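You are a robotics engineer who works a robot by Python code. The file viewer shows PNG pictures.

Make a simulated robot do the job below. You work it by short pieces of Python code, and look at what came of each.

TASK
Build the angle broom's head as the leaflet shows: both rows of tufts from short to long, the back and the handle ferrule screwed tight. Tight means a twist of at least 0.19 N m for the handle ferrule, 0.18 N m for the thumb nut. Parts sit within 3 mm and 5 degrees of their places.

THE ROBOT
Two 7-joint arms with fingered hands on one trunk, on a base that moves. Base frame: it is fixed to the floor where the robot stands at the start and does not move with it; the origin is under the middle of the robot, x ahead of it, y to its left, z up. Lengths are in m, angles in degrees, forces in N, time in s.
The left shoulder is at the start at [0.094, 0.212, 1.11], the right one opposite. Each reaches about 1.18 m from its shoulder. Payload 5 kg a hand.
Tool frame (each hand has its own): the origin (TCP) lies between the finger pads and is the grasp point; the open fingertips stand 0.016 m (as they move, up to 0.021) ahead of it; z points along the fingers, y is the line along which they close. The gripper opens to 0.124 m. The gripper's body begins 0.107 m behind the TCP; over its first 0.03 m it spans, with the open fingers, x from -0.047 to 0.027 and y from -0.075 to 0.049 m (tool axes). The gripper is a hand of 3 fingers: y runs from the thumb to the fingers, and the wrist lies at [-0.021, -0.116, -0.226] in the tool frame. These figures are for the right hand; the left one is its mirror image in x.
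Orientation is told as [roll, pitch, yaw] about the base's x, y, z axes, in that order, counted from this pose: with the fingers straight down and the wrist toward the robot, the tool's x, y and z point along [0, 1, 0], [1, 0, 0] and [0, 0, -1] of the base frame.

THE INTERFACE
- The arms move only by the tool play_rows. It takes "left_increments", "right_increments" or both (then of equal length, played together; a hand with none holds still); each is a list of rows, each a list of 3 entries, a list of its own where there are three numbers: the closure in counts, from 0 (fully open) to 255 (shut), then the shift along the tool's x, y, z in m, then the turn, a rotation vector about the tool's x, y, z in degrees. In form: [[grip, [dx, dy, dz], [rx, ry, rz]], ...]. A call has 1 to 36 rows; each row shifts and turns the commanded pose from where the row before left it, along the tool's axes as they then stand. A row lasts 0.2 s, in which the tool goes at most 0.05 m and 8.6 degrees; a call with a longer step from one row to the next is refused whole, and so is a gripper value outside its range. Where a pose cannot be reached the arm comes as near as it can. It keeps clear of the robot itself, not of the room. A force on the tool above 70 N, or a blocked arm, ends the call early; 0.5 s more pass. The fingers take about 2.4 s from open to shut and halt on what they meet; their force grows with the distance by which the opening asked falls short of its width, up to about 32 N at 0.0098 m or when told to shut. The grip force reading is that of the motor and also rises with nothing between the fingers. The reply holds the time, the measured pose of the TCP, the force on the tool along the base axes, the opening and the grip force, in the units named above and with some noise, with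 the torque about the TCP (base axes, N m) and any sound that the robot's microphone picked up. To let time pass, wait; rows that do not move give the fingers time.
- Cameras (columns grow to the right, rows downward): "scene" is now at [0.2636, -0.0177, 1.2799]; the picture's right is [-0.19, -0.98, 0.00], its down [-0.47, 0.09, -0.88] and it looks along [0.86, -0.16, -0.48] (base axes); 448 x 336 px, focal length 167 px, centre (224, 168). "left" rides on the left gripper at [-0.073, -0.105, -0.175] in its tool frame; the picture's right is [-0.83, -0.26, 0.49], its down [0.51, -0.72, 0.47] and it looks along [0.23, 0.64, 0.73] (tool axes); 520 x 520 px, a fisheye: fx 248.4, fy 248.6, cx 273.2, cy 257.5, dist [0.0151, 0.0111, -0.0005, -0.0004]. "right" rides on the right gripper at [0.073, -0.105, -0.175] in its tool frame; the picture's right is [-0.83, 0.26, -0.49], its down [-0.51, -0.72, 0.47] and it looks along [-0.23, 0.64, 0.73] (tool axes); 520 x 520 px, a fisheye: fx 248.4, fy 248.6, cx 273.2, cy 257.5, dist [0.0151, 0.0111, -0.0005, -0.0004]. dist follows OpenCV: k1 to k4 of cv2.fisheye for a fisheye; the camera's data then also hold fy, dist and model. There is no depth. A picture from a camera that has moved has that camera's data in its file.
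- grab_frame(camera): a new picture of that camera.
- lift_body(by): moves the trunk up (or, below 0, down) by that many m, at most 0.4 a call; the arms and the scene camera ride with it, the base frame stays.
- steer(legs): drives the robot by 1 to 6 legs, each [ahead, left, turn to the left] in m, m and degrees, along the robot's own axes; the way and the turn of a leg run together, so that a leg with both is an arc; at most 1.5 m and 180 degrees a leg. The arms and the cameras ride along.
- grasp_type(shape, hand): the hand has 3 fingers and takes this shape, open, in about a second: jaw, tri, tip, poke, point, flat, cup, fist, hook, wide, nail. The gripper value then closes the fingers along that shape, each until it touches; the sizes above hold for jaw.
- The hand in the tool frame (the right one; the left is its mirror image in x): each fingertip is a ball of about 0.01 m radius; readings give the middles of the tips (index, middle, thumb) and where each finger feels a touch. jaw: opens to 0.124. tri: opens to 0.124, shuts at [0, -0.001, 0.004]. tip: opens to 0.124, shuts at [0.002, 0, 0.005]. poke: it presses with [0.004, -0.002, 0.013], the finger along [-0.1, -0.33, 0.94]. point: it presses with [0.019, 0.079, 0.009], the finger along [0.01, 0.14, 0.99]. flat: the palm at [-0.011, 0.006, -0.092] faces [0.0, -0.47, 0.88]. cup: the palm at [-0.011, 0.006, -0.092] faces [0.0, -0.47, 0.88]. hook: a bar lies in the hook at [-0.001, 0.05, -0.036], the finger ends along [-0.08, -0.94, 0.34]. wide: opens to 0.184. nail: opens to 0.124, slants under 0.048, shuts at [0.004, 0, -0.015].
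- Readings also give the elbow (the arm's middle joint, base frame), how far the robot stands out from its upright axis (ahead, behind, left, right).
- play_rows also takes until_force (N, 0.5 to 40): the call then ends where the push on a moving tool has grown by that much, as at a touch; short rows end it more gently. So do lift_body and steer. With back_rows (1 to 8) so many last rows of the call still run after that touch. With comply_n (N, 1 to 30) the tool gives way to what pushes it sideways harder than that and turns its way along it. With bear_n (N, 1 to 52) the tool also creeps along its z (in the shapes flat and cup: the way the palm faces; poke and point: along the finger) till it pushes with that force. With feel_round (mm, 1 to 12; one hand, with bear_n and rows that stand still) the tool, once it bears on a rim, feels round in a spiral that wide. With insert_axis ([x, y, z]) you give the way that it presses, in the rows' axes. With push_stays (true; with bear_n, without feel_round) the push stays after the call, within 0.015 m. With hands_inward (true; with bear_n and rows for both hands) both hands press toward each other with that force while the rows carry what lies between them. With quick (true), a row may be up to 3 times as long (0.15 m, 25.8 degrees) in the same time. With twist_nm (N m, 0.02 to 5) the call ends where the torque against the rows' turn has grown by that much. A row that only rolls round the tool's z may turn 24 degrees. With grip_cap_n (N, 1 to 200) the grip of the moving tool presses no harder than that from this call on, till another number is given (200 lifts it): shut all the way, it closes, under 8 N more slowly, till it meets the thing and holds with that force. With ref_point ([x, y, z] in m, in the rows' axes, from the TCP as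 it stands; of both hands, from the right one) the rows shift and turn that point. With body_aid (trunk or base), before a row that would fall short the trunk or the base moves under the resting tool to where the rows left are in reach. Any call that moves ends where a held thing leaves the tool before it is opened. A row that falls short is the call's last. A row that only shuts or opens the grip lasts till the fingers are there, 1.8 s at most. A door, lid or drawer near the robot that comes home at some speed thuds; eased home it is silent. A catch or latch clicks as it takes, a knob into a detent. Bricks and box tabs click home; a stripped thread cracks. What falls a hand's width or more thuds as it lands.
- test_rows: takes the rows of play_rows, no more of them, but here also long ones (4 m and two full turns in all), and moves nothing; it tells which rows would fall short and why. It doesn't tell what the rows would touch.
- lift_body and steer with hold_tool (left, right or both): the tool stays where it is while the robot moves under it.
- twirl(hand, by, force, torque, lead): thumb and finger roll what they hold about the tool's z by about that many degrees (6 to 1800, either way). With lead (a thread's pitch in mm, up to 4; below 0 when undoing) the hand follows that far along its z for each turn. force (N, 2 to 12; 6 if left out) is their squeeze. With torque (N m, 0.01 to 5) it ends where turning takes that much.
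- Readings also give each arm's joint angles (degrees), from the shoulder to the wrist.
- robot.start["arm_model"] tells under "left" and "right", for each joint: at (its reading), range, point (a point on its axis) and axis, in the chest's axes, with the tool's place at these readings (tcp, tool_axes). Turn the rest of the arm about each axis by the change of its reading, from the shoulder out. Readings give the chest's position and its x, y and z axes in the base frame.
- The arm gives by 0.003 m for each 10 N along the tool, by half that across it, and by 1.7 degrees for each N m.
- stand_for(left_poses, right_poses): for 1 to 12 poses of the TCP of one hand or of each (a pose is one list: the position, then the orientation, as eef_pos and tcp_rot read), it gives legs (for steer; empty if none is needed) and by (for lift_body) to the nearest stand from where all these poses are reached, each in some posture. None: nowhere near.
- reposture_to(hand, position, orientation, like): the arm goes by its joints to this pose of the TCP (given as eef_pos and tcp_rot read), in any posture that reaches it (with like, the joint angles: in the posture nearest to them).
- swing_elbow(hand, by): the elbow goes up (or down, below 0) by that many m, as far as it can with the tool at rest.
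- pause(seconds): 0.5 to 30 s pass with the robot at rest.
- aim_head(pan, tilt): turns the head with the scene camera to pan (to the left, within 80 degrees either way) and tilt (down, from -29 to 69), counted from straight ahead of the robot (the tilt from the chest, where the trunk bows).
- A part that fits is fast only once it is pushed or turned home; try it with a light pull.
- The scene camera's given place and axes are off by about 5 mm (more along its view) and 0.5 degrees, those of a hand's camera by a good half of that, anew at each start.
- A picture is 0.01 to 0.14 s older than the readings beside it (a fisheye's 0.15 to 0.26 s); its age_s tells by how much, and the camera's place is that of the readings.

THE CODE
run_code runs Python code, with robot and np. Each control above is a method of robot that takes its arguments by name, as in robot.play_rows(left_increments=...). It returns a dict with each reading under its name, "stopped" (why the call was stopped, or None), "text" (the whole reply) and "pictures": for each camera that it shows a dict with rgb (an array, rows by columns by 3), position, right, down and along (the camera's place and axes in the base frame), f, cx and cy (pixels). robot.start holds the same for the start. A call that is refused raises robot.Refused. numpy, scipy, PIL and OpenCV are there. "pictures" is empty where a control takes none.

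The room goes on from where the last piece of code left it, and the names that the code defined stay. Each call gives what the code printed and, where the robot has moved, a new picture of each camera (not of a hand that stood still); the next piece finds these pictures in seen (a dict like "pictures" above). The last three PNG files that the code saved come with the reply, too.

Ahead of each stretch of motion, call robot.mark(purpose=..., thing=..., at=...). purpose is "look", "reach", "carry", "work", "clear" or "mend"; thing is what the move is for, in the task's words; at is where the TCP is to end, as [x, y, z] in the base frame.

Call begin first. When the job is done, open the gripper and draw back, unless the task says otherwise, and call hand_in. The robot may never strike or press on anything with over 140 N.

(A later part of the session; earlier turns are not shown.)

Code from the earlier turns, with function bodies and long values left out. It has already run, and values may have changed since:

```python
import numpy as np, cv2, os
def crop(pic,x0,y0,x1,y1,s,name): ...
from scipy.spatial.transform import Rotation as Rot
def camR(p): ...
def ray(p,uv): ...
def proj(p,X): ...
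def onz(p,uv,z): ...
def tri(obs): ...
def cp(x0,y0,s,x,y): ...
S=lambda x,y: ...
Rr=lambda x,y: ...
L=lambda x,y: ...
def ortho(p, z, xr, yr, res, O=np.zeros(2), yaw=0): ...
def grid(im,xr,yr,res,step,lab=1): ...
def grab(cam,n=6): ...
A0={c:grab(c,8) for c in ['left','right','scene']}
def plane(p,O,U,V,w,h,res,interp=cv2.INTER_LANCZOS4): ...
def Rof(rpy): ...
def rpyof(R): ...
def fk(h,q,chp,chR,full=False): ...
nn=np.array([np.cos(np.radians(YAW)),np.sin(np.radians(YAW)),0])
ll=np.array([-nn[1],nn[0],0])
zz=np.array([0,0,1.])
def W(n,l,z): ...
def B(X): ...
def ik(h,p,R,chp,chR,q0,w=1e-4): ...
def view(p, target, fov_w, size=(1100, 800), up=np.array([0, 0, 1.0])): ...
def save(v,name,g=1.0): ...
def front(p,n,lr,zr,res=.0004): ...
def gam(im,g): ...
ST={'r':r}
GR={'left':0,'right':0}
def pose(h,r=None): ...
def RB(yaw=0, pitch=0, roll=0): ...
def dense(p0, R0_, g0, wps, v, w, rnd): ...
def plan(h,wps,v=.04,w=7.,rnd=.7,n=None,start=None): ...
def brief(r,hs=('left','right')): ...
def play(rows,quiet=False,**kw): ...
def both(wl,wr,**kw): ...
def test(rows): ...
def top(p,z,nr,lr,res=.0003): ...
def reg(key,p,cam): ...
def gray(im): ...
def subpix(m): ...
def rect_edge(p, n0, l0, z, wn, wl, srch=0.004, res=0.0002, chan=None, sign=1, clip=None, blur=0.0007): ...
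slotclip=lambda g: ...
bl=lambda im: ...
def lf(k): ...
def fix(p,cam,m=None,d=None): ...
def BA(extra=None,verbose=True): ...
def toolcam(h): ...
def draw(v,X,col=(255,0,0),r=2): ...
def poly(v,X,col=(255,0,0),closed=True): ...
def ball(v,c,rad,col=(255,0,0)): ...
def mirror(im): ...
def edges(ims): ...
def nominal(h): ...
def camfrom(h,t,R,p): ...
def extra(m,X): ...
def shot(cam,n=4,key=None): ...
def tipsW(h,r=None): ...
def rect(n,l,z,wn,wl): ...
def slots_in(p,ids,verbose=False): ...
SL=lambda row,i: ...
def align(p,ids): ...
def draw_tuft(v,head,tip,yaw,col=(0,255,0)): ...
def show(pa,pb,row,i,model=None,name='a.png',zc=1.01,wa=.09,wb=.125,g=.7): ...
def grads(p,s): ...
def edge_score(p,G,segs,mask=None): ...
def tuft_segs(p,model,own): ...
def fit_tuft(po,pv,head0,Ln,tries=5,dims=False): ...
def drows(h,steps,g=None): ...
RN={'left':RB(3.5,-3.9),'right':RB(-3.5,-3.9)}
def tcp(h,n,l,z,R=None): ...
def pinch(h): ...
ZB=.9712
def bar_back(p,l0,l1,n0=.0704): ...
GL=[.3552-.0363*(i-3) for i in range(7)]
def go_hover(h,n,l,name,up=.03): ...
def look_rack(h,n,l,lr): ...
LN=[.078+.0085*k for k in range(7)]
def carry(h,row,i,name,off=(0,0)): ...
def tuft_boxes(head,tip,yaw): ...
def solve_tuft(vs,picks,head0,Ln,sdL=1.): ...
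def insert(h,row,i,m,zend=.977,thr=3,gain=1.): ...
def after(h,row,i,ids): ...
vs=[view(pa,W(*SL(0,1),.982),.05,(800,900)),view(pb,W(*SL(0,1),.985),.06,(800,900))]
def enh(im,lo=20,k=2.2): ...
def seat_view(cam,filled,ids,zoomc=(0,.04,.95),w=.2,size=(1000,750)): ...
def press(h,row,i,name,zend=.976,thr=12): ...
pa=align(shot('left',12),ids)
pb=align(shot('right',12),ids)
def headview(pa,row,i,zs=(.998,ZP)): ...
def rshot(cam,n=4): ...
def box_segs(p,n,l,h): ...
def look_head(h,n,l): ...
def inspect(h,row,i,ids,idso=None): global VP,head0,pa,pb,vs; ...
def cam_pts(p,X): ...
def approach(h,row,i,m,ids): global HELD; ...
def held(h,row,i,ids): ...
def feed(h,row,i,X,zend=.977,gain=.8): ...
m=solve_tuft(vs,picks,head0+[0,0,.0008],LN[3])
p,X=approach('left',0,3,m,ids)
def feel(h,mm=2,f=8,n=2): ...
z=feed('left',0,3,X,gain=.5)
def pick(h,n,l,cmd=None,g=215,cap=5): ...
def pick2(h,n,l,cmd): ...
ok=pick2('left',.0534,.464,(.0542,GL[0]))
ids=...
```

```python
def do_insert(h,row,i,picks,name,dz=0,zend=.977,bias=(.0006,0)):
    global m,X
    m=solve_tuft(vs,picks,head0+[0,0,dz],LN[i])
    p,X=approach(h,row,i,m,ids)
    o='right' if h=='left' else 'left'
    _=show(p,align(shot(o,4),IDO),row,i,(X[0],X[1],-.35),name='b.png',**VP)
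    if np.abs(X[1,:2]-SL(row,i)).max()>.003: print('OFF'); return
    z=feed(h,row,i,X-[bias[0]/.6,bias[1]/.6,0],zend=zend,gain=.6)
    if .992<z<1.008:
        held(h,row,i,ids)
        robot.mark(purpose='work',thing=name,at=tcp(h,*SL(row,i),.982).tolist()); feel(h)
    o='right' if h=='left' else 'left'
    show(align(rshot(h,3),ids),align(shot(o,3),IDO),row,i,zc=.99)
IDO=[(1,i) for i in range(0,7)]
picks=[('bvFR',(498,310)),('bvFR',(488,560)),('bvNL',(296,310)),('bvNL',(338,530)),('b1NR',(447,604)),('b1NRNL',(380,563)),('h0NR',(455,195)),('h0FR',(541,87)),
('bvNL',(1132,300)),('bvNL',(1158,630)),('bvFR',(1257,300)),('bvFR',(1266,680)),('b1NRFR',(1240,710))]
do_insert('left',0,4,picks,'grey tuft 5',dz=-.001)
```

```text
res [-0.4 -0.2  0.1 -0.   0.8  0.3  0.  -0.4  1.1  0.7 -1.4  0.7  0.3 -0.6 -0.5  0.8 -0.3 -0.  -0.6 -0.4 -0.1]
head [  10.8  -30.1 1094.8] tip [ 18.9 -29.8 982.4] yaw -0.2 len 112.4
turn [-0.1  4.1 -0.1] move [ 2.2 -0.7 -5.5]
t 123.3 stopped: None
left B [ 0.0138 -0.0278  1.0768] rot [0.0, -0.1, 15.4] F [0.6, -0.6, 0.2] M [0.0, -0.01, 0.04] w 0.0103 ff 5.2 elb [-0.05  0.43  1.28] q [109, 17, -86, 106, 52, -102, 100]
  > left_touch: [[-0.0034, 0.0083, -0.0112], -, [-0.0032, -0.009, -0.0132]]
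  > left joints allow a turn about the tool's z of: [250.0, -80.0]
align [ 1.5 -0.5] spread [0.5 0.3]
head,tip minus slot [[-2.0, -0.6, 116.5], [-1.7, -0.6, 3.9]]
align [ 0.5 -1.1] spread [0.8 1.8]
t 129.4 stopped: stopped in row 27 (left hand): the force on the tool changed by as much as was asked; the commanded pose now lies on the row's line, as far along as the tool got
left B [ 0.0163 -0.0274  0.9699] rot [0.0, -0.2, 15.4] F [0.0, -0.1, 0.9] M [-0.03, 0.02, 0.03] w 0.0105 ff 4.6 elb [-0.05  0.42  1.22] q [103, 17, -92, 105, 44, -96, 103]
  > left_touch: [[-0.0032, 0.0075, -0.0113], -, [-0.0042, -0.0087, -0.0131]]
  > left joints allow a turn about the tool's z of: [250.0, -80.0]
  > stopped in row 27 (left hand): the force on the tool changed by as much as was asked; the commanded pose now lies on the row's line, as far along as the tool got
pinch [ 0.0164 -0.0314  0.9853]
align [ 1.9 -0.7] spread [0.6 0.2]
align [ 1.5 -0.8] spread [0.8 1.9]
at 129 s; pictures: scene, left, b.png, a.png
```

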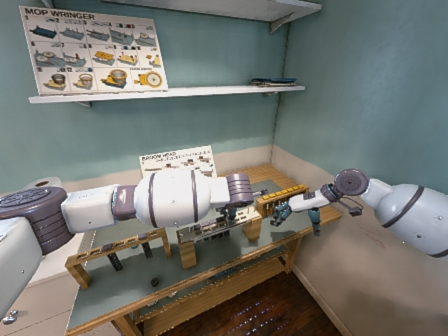

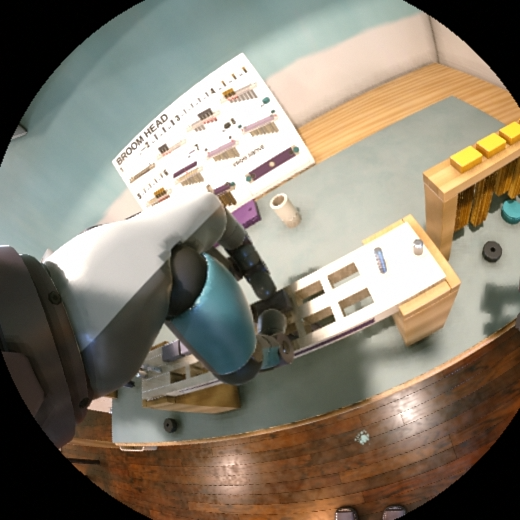

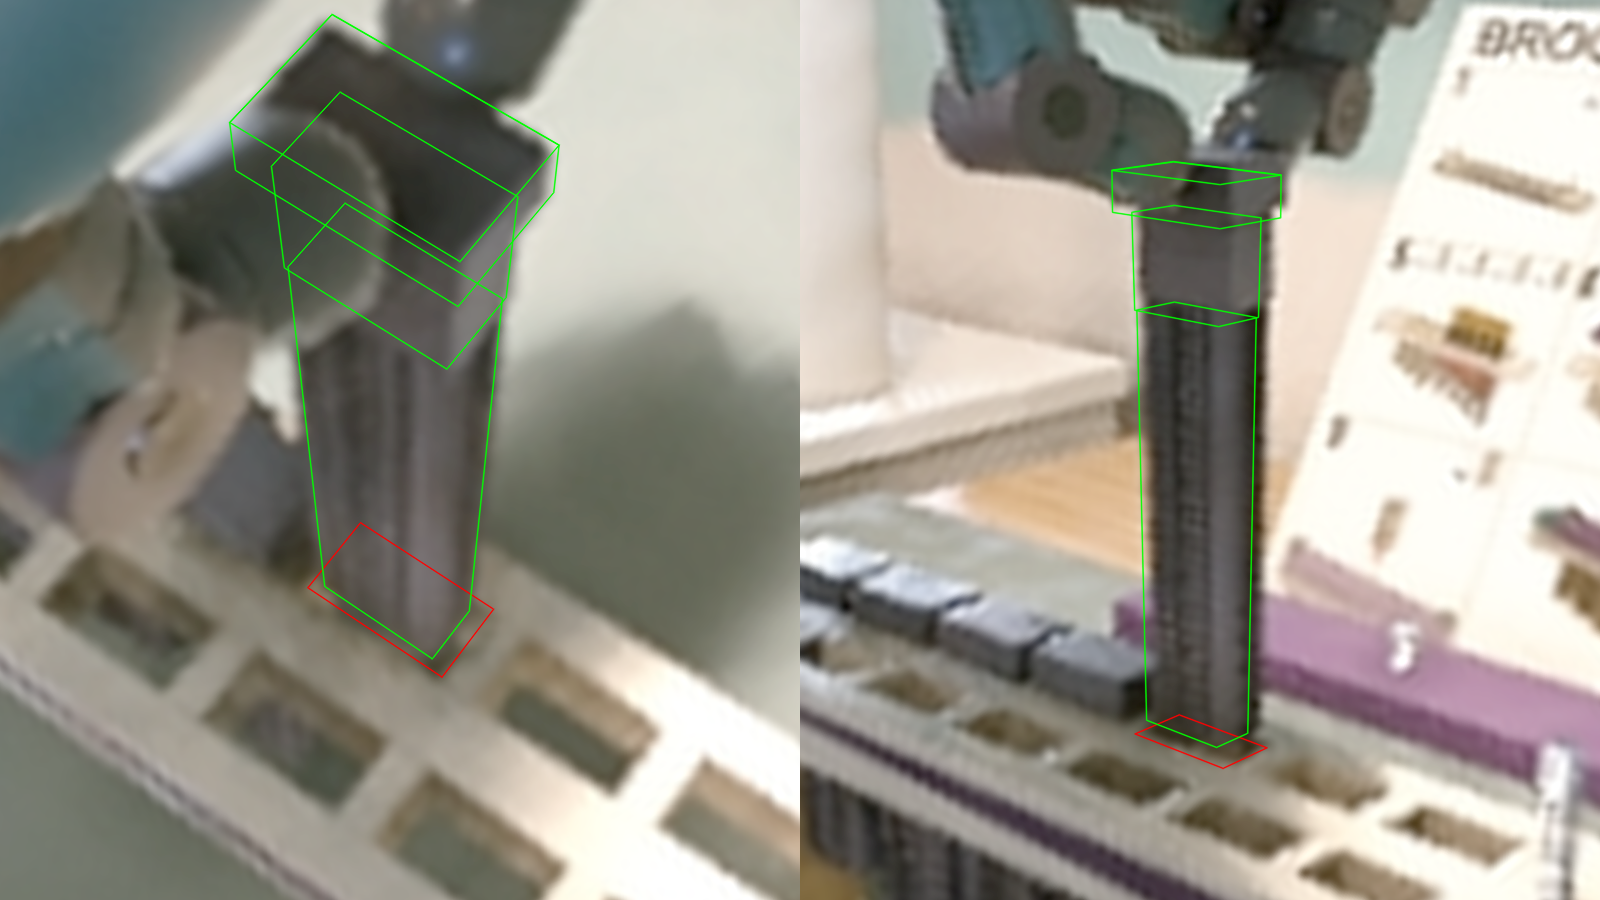

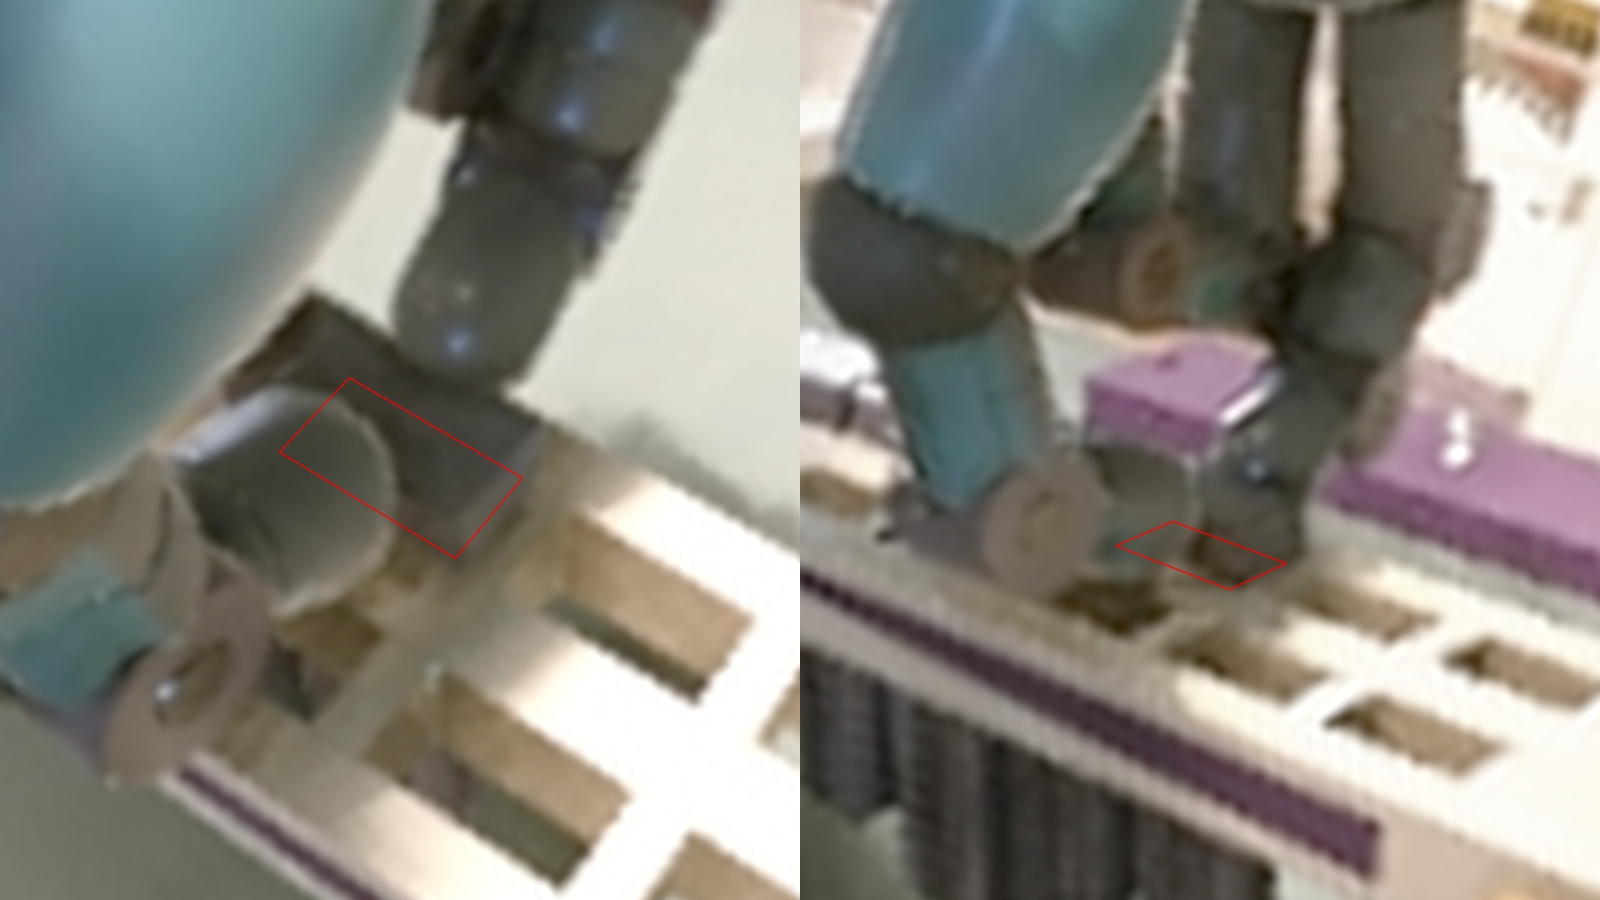

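```python
_align=align
FIXO={'right':np.array([.0032,.0003])}
def oshot(o,n=4,ids_=None):
    p=shot(o,n)
    if o in FIXO: p['position']=p['position']-FIXO[o][0]*nn-FIXO[o][1]*ll; return p
    return align(p,ids_ or IDO)
def inspect(h,row,i,ids):
    global pa,pb,vs,head0,VP
    o='right' if h=='left' else 'left'
    p=rshot(h,5); pa=align(p,ids); pb=oshot(o,5)
    head0=pinch(h)+[0,0,-.002]+B(pa['position'])-B(p['position'])
    print('head0',head0,'slot',SL(row,i))
    VP=dict(zc=1.018+.004*i,wa=.095+.002*i,wb=.125+.008*i)
    vs=show(pa,pb,row,i,None,**VP)
def do_insert(h,row,i,picks,name,dz=0,zend=.977,bias=(.0006,0)):
    global m,X
    o='right' if h=='left' else 'left'
    m=solve_tuft(vs,picks,head0+[0,0,dz],LN[i])
    p,X=approach(h,row,i,m,ids)
    if np.abs(X[1,:2]-SL(row,i)).max()>.003: print('OFF'); show(p,oshot(o),row,i,(X[0],X[1],-.35),**VP); return
    z=feed(h,row,i,X-[bias[0]/.6,bias[1]/.6,0],zend=zend,gain=.6)
    if .994<z<1.008:
        held(h,row,i,ids)
        robot.mark(purpose='work',thing=name,at=tcp(h,*SL(row,i),.982).tolist()); feel(h)
    show(align(rshot(h,3),ids),oshot(o),row,i,zc=.99)
r=go_hover('left',.0542,GL[5],('grey tuft 5','grey tuft 6'))
hn,hl,s=look_head('left',.054,GL[5])
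```

```text
t 134.5 stopped: None
left B [0.0535 0.2845 0.9843] rot [0.0, -3.9, 15.9] F [-0.7, 0.4, -0.2] M [0.01, 0.01, -0.01] w 0.0219 ff 0.0 elb [-0.16  0.73  1.25] q [105, 56, -94, 127, 40, -84, 92]
  > left joints allow a turn about the tool's z of: [250.0, -80.0]
head 0.056 0.2819 score 4.54 pinch [0.0527 0.2805 0.9997]
at 134 s; pictures: scene, left, a.png
```

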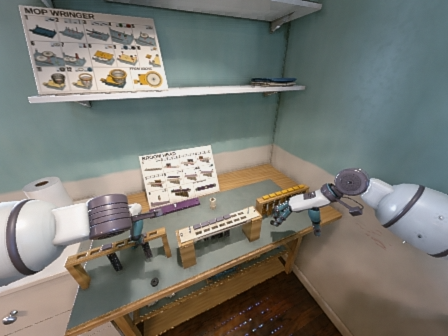

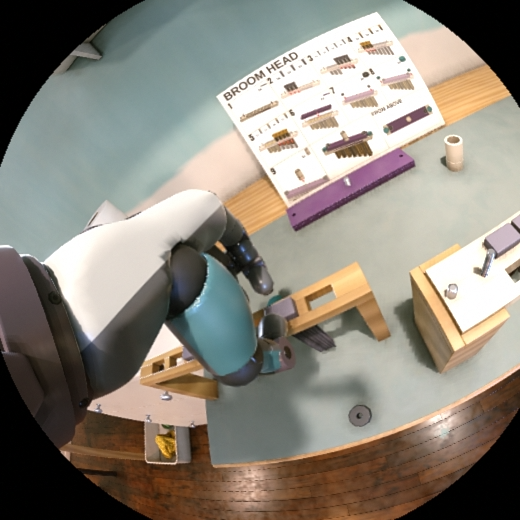

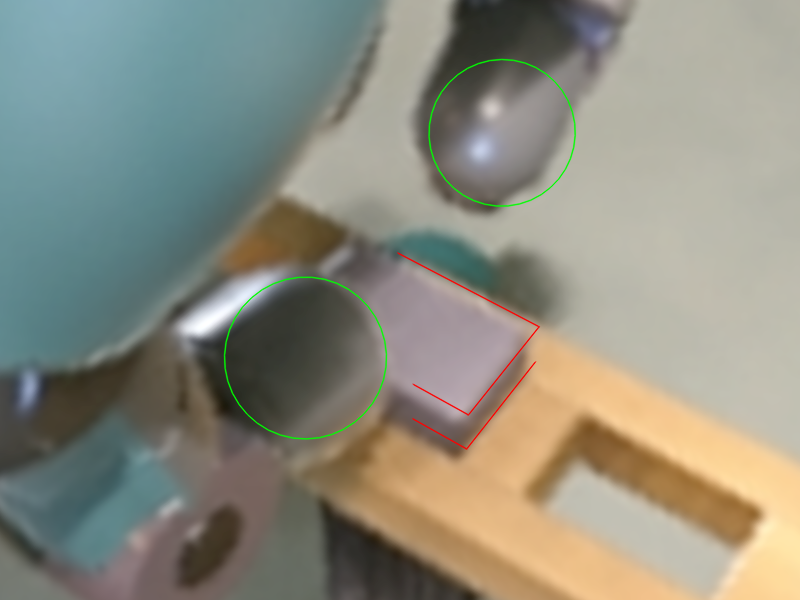

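```python
ok=pick2('left',.0543,.2823,(.0542,GL[5]))
if ok:
    r=carry('left',0,5,'grey tuft 6')
    ids=[(0,6),(1,6),(1,5),(1,4)]
    inspect('left',0,5,ids); slots_in(pa,ids,True)
```

```text
half way [0.0524 0.2829 0.9926]
t 136.8 stopped: stopped in row 5 (left hand): the force on the tool changed by as much as was asked; the commanded pose now lies on the row's line, as far along as the tool got
left B [0.0558 0.2871 0.9676] rot [0.0, -3.9, 15.9] F [0.2, -0.5, -0.3] M [0.03, -0.02, -0.01] w 0.0202 ff 0.0 elb [-0.16  0.73  1.24] q [103, 56, -94, 126, 38, -83, 92]
  > left joints allow a turn about the tool's z of: [250.0, -80.0]
  > stopped in row 5 (left hand): the force on the tool changed by as much as was asked; the commanded pose now lies on the row's line, as far along as the tool got
pinch [0.055  0.2831 0.983 ] [[-0.0046, 0.0198, -0.0153], [0.0119, -0.0035, -0.0576], [-0.0031, -0.0208, -0.0164]]
t 138.3 stopped: None
left B [0.0553 0.2871 0.9677] rot [-0.1, -3.9, 15.9] F [-0.5, 0.1, 1.3] M [-0.03, 0.01, 0.04] w 0.0126 ff 4.5 elb [-0.16  0.73  1.24] q [103, 56, -94, 126, 38, -83, 92]
  > left_touch: [[-0.0045, 0.0076, -0.0135], -, [-0.0045, -0.0116, -0.0129]]
  > left joints allow a turn about the tool's z of: [250.0, -80.0]
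pinch [0.0545 0.2831 0.9831] [[-0.0064, 0.0157, -0.0135], [0.0123, -0.0041, -0.0676], [-0.0026, -0.0172, -0.016]]
t 142.5 stopped: stopped in row 19 (left hand): the held thing left the tool; the commanded pose is now the measured one
left B [0.0324 0.0251 1.1147] rot [0.0, -3.6, 16.0] F [0.1, 0.2, 1.0] M [-0.07, -0.02, -0.03] w 0.0052 ff 4.6 elb [-0.05  0.47  1.31] q [114, 23, -87, 111, 53, -102, 99]
  > left joints allow a turn about the tool's z of: [250.0, -80.0]
  > heard: thud
  > stopped in row 19 (left hand): the held thing left the tool; the commanded pose is now the measured one
align [1.3 2. ] spread [0.2 0.1]
head0 [0.0303 0.0191 1.1281] slot (0.01365, -0.061799999999999994)
[[-0.5 -0.   0.   0. ]
 [ 0.3  0.1 -0.1 -0.1]]
at 143 s; pictures: scene, left, a.png
```

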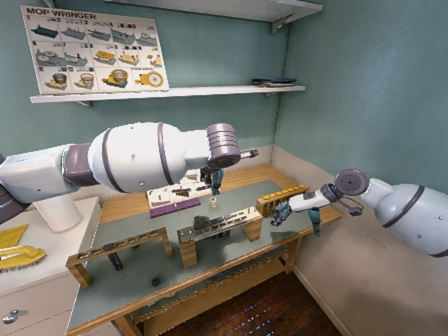

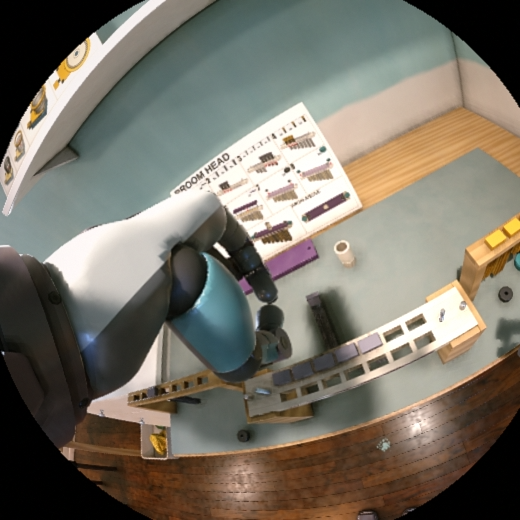

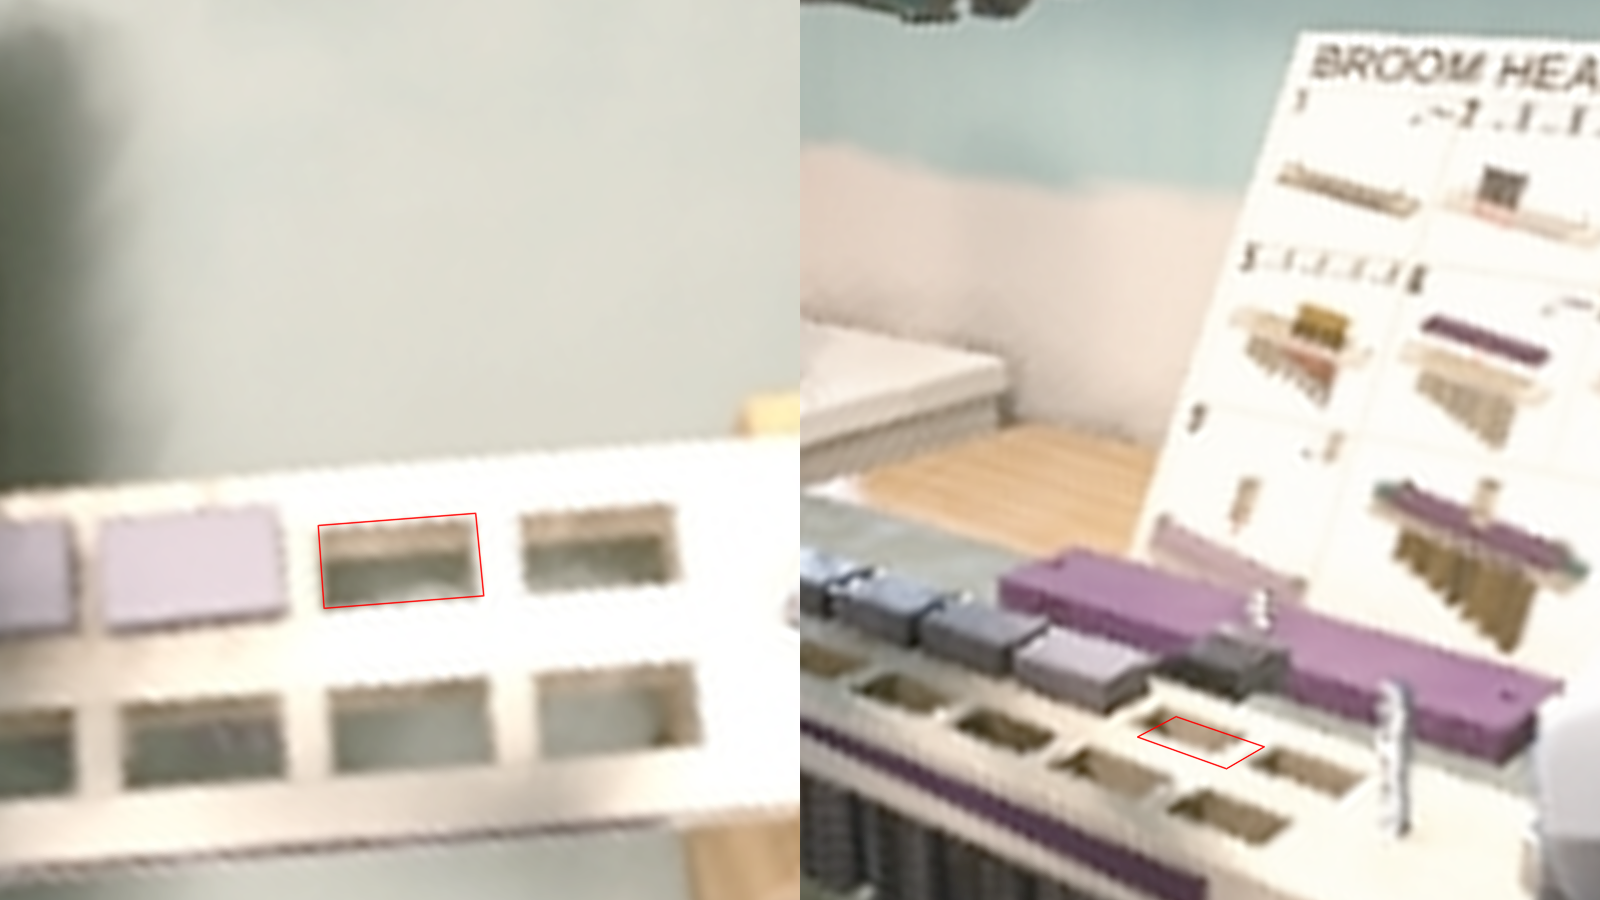

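```python
pl=align(rshot('left',8),[(0,5),(0,6),(1,6),(1,5),(1,4)]); pr=oshot('right',8); ps=shot('scene',8)
va=view(pl,W(.09,.03,.88),.25,(800,800),up=nn); vb=view(pr,W(.09,.03,.90),.25,(800,800)); vc=view(ps,W(.09,.03,.9),.35,(800,800))
save(np.hstack([va['rgb'],vb['rgb']]),'a.png',.8); save(vc,'b.png',.7); print(B(pl['position']))
```

```text
align [1.3 2. ] spread [0.2 0.2]
[-0.0779 -0.0543  1.2827]
at 143 s; pictures: a.png, b.png
```

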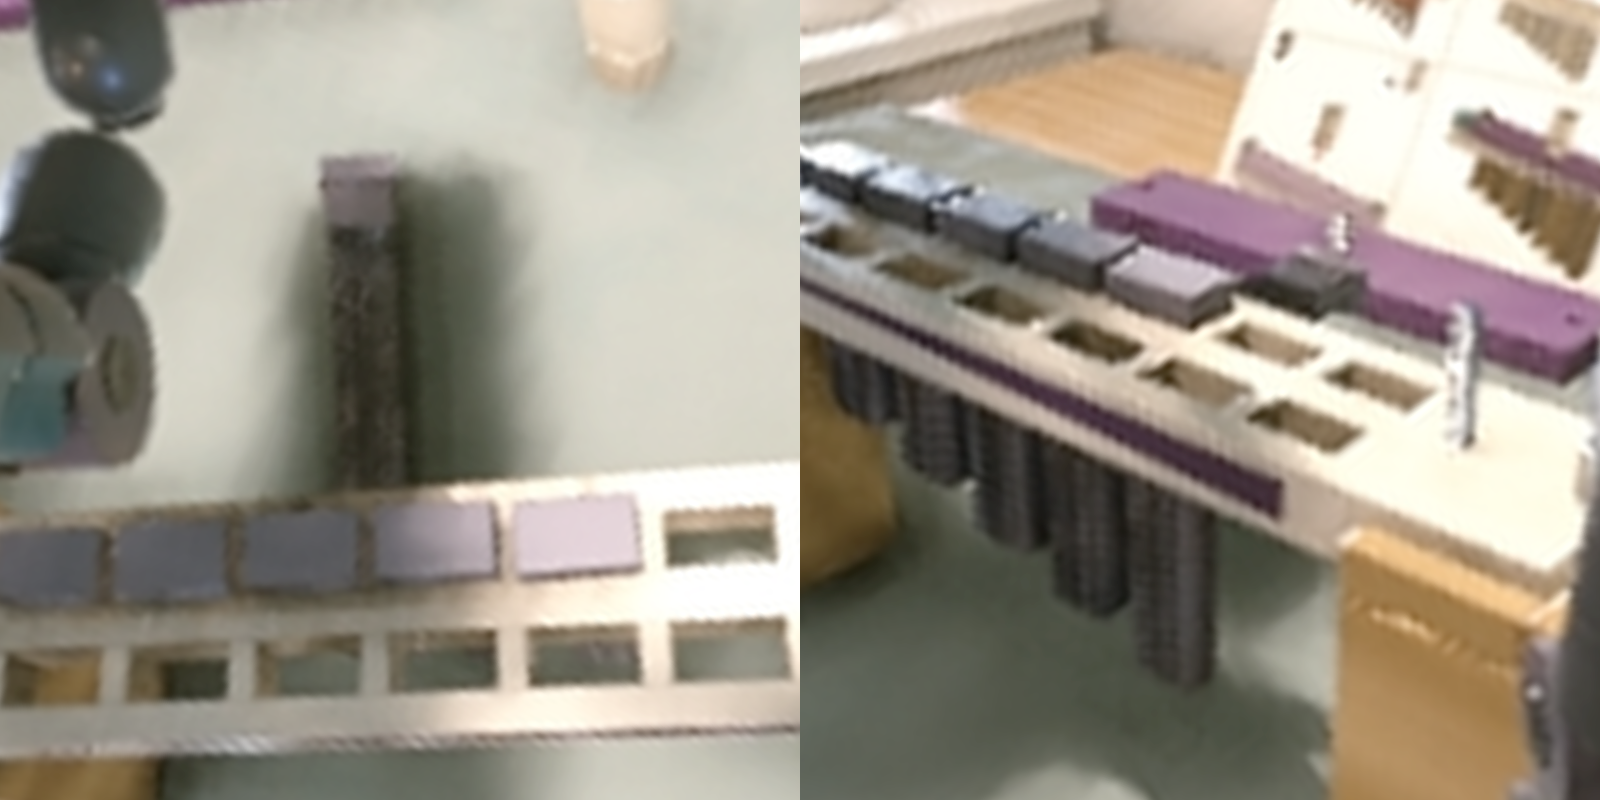

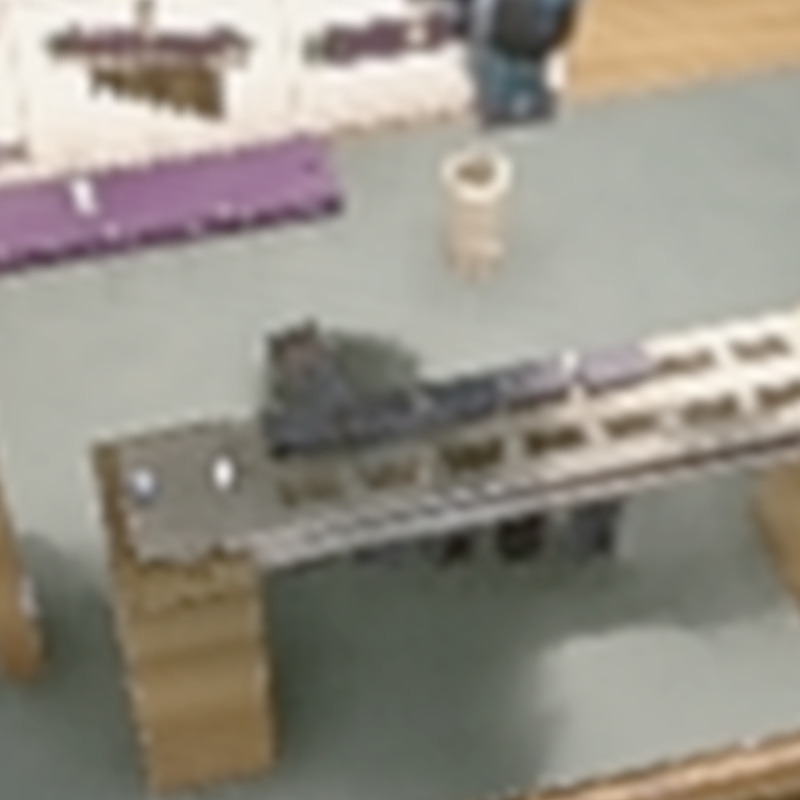

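```python
for nm,a,b in [('head top-right far',(397,155),(1366-800,268)),('head top-left far',(320,158),(1300-800,252))]:
    X_,e=tri([(va,a),(vb,b)]); print(nm,B(X_),e)
# block feet for the mat height
v0=view(A0['left'] if 0 else fix(A0['left'],'left'),W(-.03,.16,.84),.15,(600,600)); v1=view(pr,W(-.03,.14,.85),.15,(600,600))
for v in (v0,v1):
    for z in (.825,.83,.835): draw(v,[W(-.036,.169,z),W(-.036,.119,z)],r=2)
nr=(.03,.25);lr=(-.06,.16)
save(np.hstack([v0['rgb'],v1['rgb']]),'b.png')
save(grid(gam(top(pl,.842,nr,lr,.00025),.7),nr,lr,.00025,.02),'a.png')
```

```text
head top-right far [0.1523 0.0183 0.9272] [[9.1, -10.7], [-12.4, 3.0]]
head top-left far [0.1532 0.0437 0.9263] [[4.2, -5.1], [-5.8, 1.4]]
at 143 s; pictures: b.png, a.png
```

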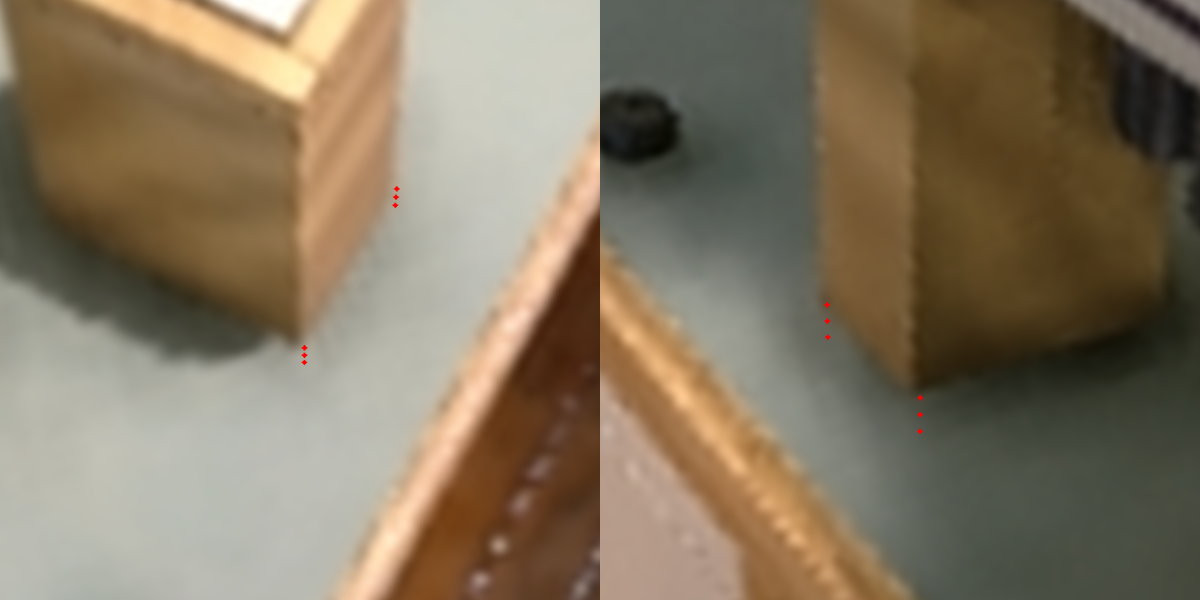

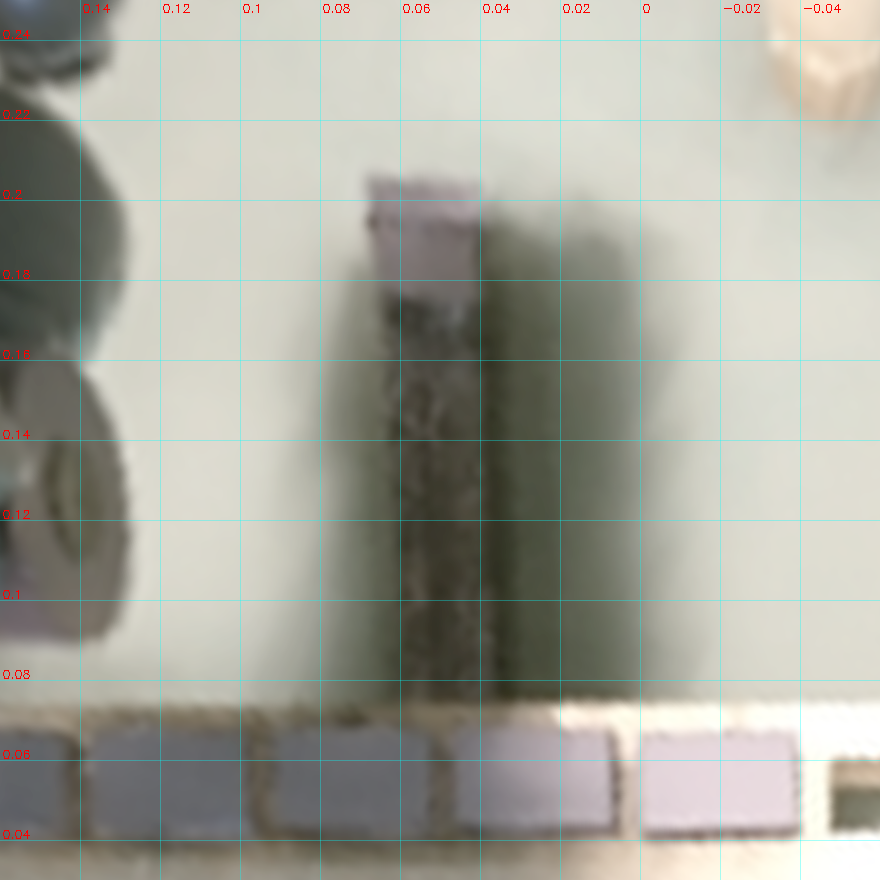

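```python
r=robot.pause(seconds=1.0); ST['r']=r; brief(r,('left',))
pl=align(rshot('left',8),[(0,5),(0,6),(1,6),(1,5),(1,4)]); pr=oshot('right',8); ps=shot('scene',8)
va=view(pl,W(.09,.03,.88),.25,(800,800),up=nn); vb=view(pr,W(.09,.03,.90),.25,(800,800)); vc=view(ps,W(.09,.03,.9),.35,(800,800))
save(np.hstack([va['rgb'],vb['rgb']]),'a.png',.8); save(vc,'b.png',.7)
```

```text
t 143.6 stopped: None
left B [0.0315 0.0206 1.1129] rot [0.2, -3.7, 16.0] F [-0.7, 0.1, -0.6] M [0.0, 0.0, -0.01] w 0.0 ff 4.4 elb [-0.05  0.47  1.31] q [114, 23, -87, 111, 53, -102, 99]
align [-0.1 -1.4] spread [0.3 0.3]
at 144 s; pictures: scene, left, a.png, b.png
```

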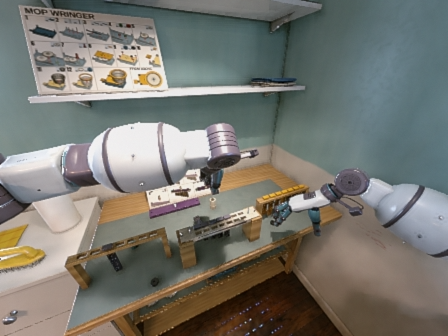

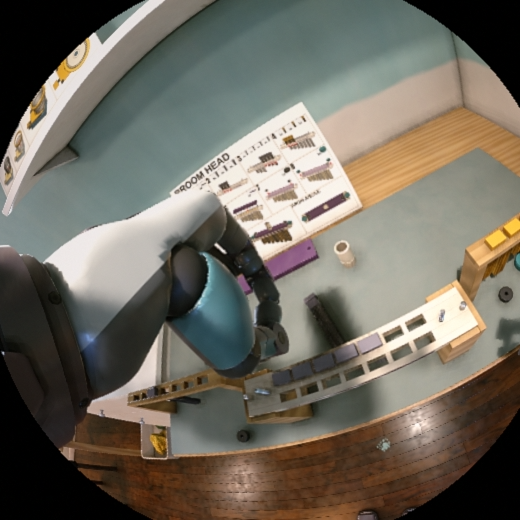

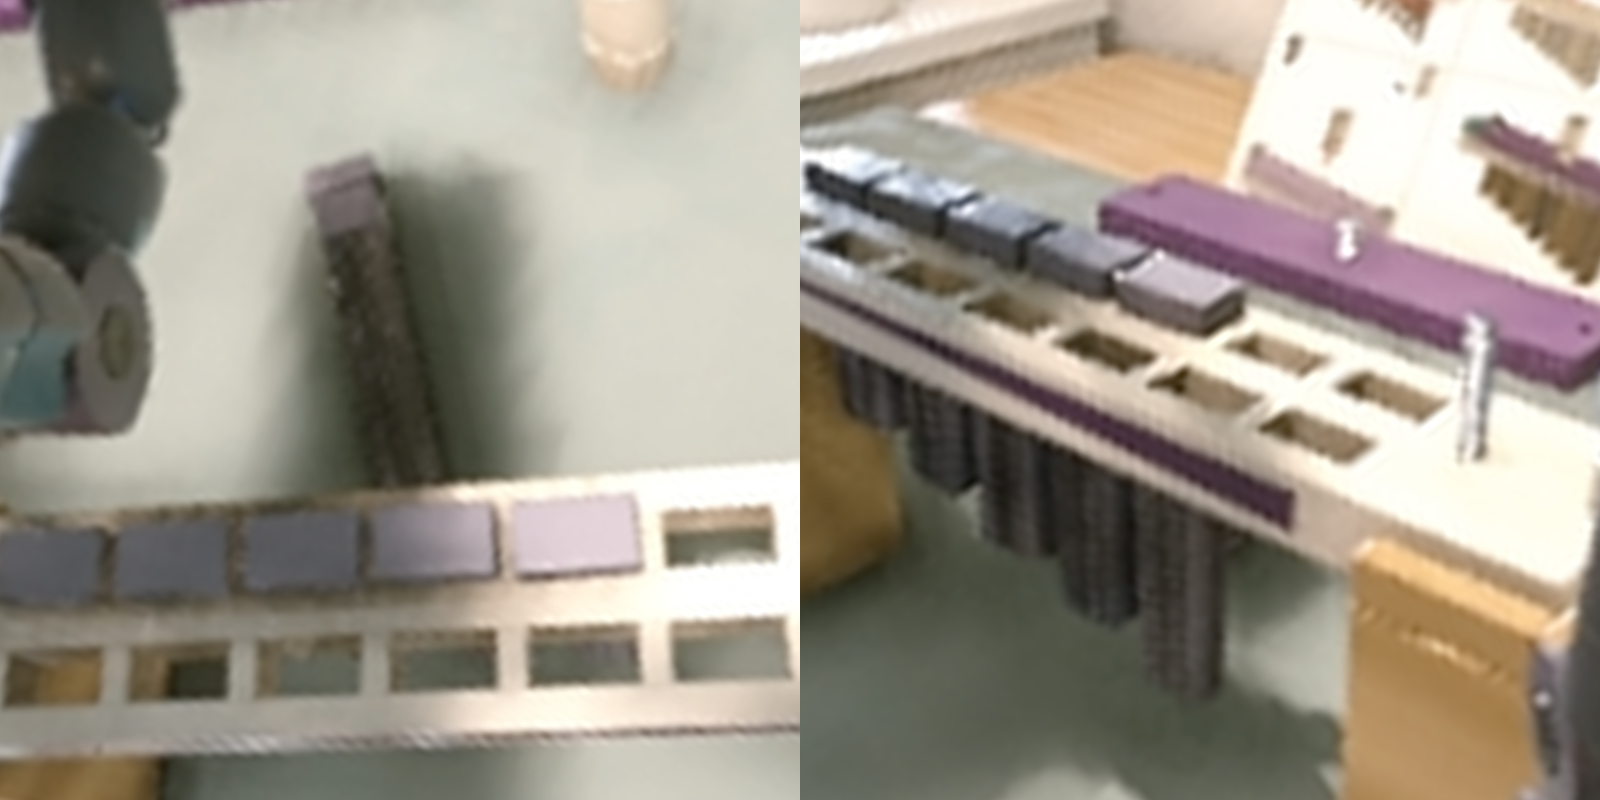

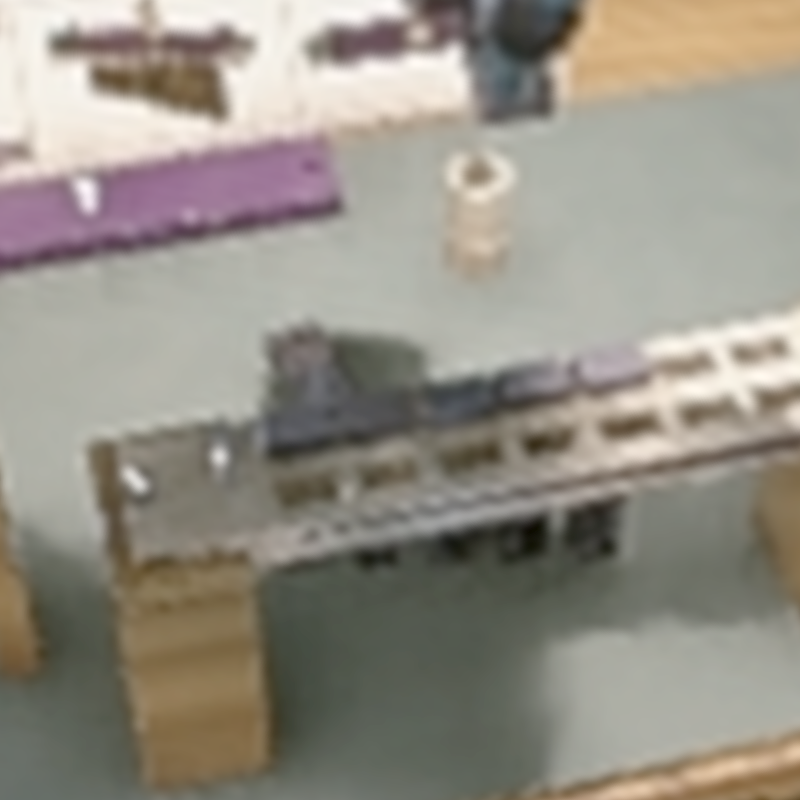

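```python
ZM=.838
nr=(.03,.25);lr=(-.06,.16)
save(grid(gam(top(pl,.853,nr,lr,.00025),.7),nr,lr,.00025,.02),'a.png')
def ikinfo(h,p,R,q0=None):
    rr=ST['r']; q,e,el=ik(h,p,R,np.array(rr['chest position']),np.array(rr['chest axes']).T,np.array(rr[h+'_joint angles'] if q0 is None else q0,float)); print(q.round(0),round(e,4),B(el).round(2)); return q
def RL(a,yaw=0):  # closing along l, thumb on the left; a = turn about l from straight down toward forward
    return Rot.from_rotvec(-ll*np.radians(a)).as_matrix()@RB(-90+yaw)
print(B(RL(90).T+W(0,0,0)).round(2))
for a in (0,-15): q=ikinfo('left',W(.19,.06,.835),RL(a,12))
for a in (0,45,75,90): q2=ikinfo('left',W(.014,-.062,1.1),RL(a),q); ikinfo('left',W(.014,-.062,.99),RL(a),q2)
```

```text
[[ 0.  0.  1.]
 [-0. -1.  0.]
 [ 1. -0. -0.]]
[ 84.  26. -69.  71.  81. -55. -30.] 0.0 [-0.1   0.51  1.09]
[ 84.  19. -64.  56.  91. -68. -36.] 0.0 [-0.09  0.46  1.09]
[101.  22. -71.  95.  86. -68.  -8.] 0.0 [-0.06  0.47  1.22]
[ 94.  23. -75.  95.  80. -62. -10.] 0.0 [-0.07  0.48  1.16]
[ 95.  23. -74. 117.  34. -73.  -2.] 0.0 [-0.07  0.48  1.17]
[ 85.  23. -78. 115.  23. -67.  -2.] 0.0 [-0.1   0.49  1.09]
[ 73.  18. -67. 122.  -7. -73. -22.] 0.0 [-0.14  0.46  1.01]
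[ 61.  19. -67. 117. -18. -63. -21.] 0.0 [-0.21  0.48  0.94]
[ 64.  17. -66. 121. -26. -63. -28.] 0.0 [-0.19  0.46  0.95]
[ 54.  18. -66. 114. -38. -53. -22.] 0.0 [-0.25  0.48  0.9 ]
at 144 s; pictures: a.png
```

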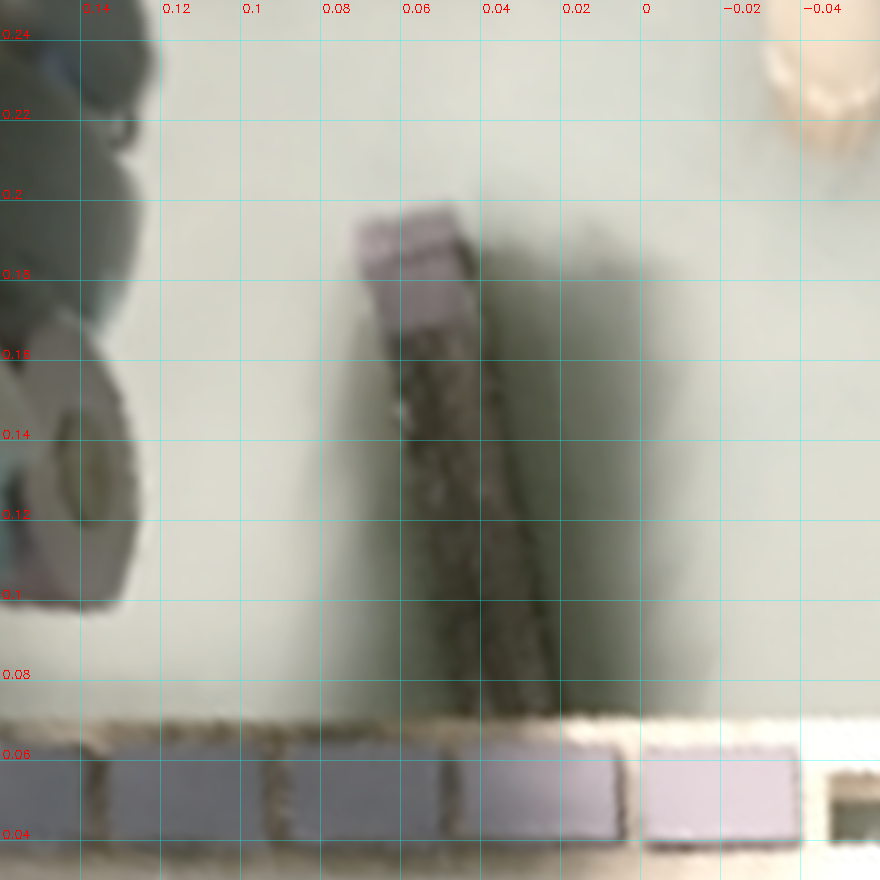

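```python
def settle(rows,n=2): return rows+[[rows[-1][0],[0,0,0],[0,0,0]]]*n
def RT(a,yaw): return Rot.from_euler('z',yaw,degrees=True).as_matrix()@Rot.from_rotvec(-ll*np.radians(a)).as_matrix()@RB(-90)@(RB().T@RN['left'])
Rpk=RT(-15,11.5)
rows={'left':settle(plan('left',[(tcp('left',.16,.055,1.06,Rpk),Rpk,176),(tcp('left',.191,.0585,.97,Rpk),Rpk,176,.03),(tcp('left',.191,.0585,.875,Rpk),Rpk,176,.022)]))}
t=robot.test_rows(left_increments=rows['left'])['text']; print(len(rows['left']),t)
if t.startswith('every'):
    robot.mark(purpose='mend',thing='grey tuft 6, fallen on the bench',at=tcp('left',.191,.0585,.849,Rpk).tolist())
    r=play(rows); print(pinch('left'),r['left_fingertips'],B(tipsW('left')))
    pl=rshot('left',8)
    nr=(.13,.23);lr=(0,.12)
    v=view(pl,W(.18,.056,.855),.12,(830,833)); v['rgb']=gam(v['rgb'],.7)
    for t in tipsW('left')[[0,2]]: ball(v,t,.009,(0,255,0))
    save(np.hstack([grid(gam(top(pl,.8545,nr,lr,.00012),.7),nr,lr,.00012,.01)[:833],v['rgb']]),'a.png'); print(B(pl['position']))
```

```text
24 every row is in reach
left fingertips at the last pose, as now bent (base frame): [[0.994, -0.223, 0.875], [1.015, -0.196, 0.915], [0.99, -0.207, 0.875]]
t 148.6 stopped: None
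left B [0.1899 0.0579 0.8581] rot [-15.3, -2.7, -61.7] F [0.7, 0.4, 0.1] M [0.01, 0.0, -0.02] w 0.0374 ff 0.1 elb [-0.08  0.5   1.12] q [90, 25, -76, 62, 105, -56, -34]
  > left joints allow a turn about the tool's z of: [40.0, -170.0]
[0.1899 0.0587 0.874 ] [[-0.0032, 0.0304, -0.015], [0.0127, -0.0035, -0.0579], [-0.003, -0.03, -0.0165]] [[0.1988 0.0296 0.8748]
 [0.2147 0.0712 0.9104]
 [0.1828 0.0879 0.8734]]
[0.1383 0.1591 1.0403]
at 149 s; pictures: scene, left, a.png
```

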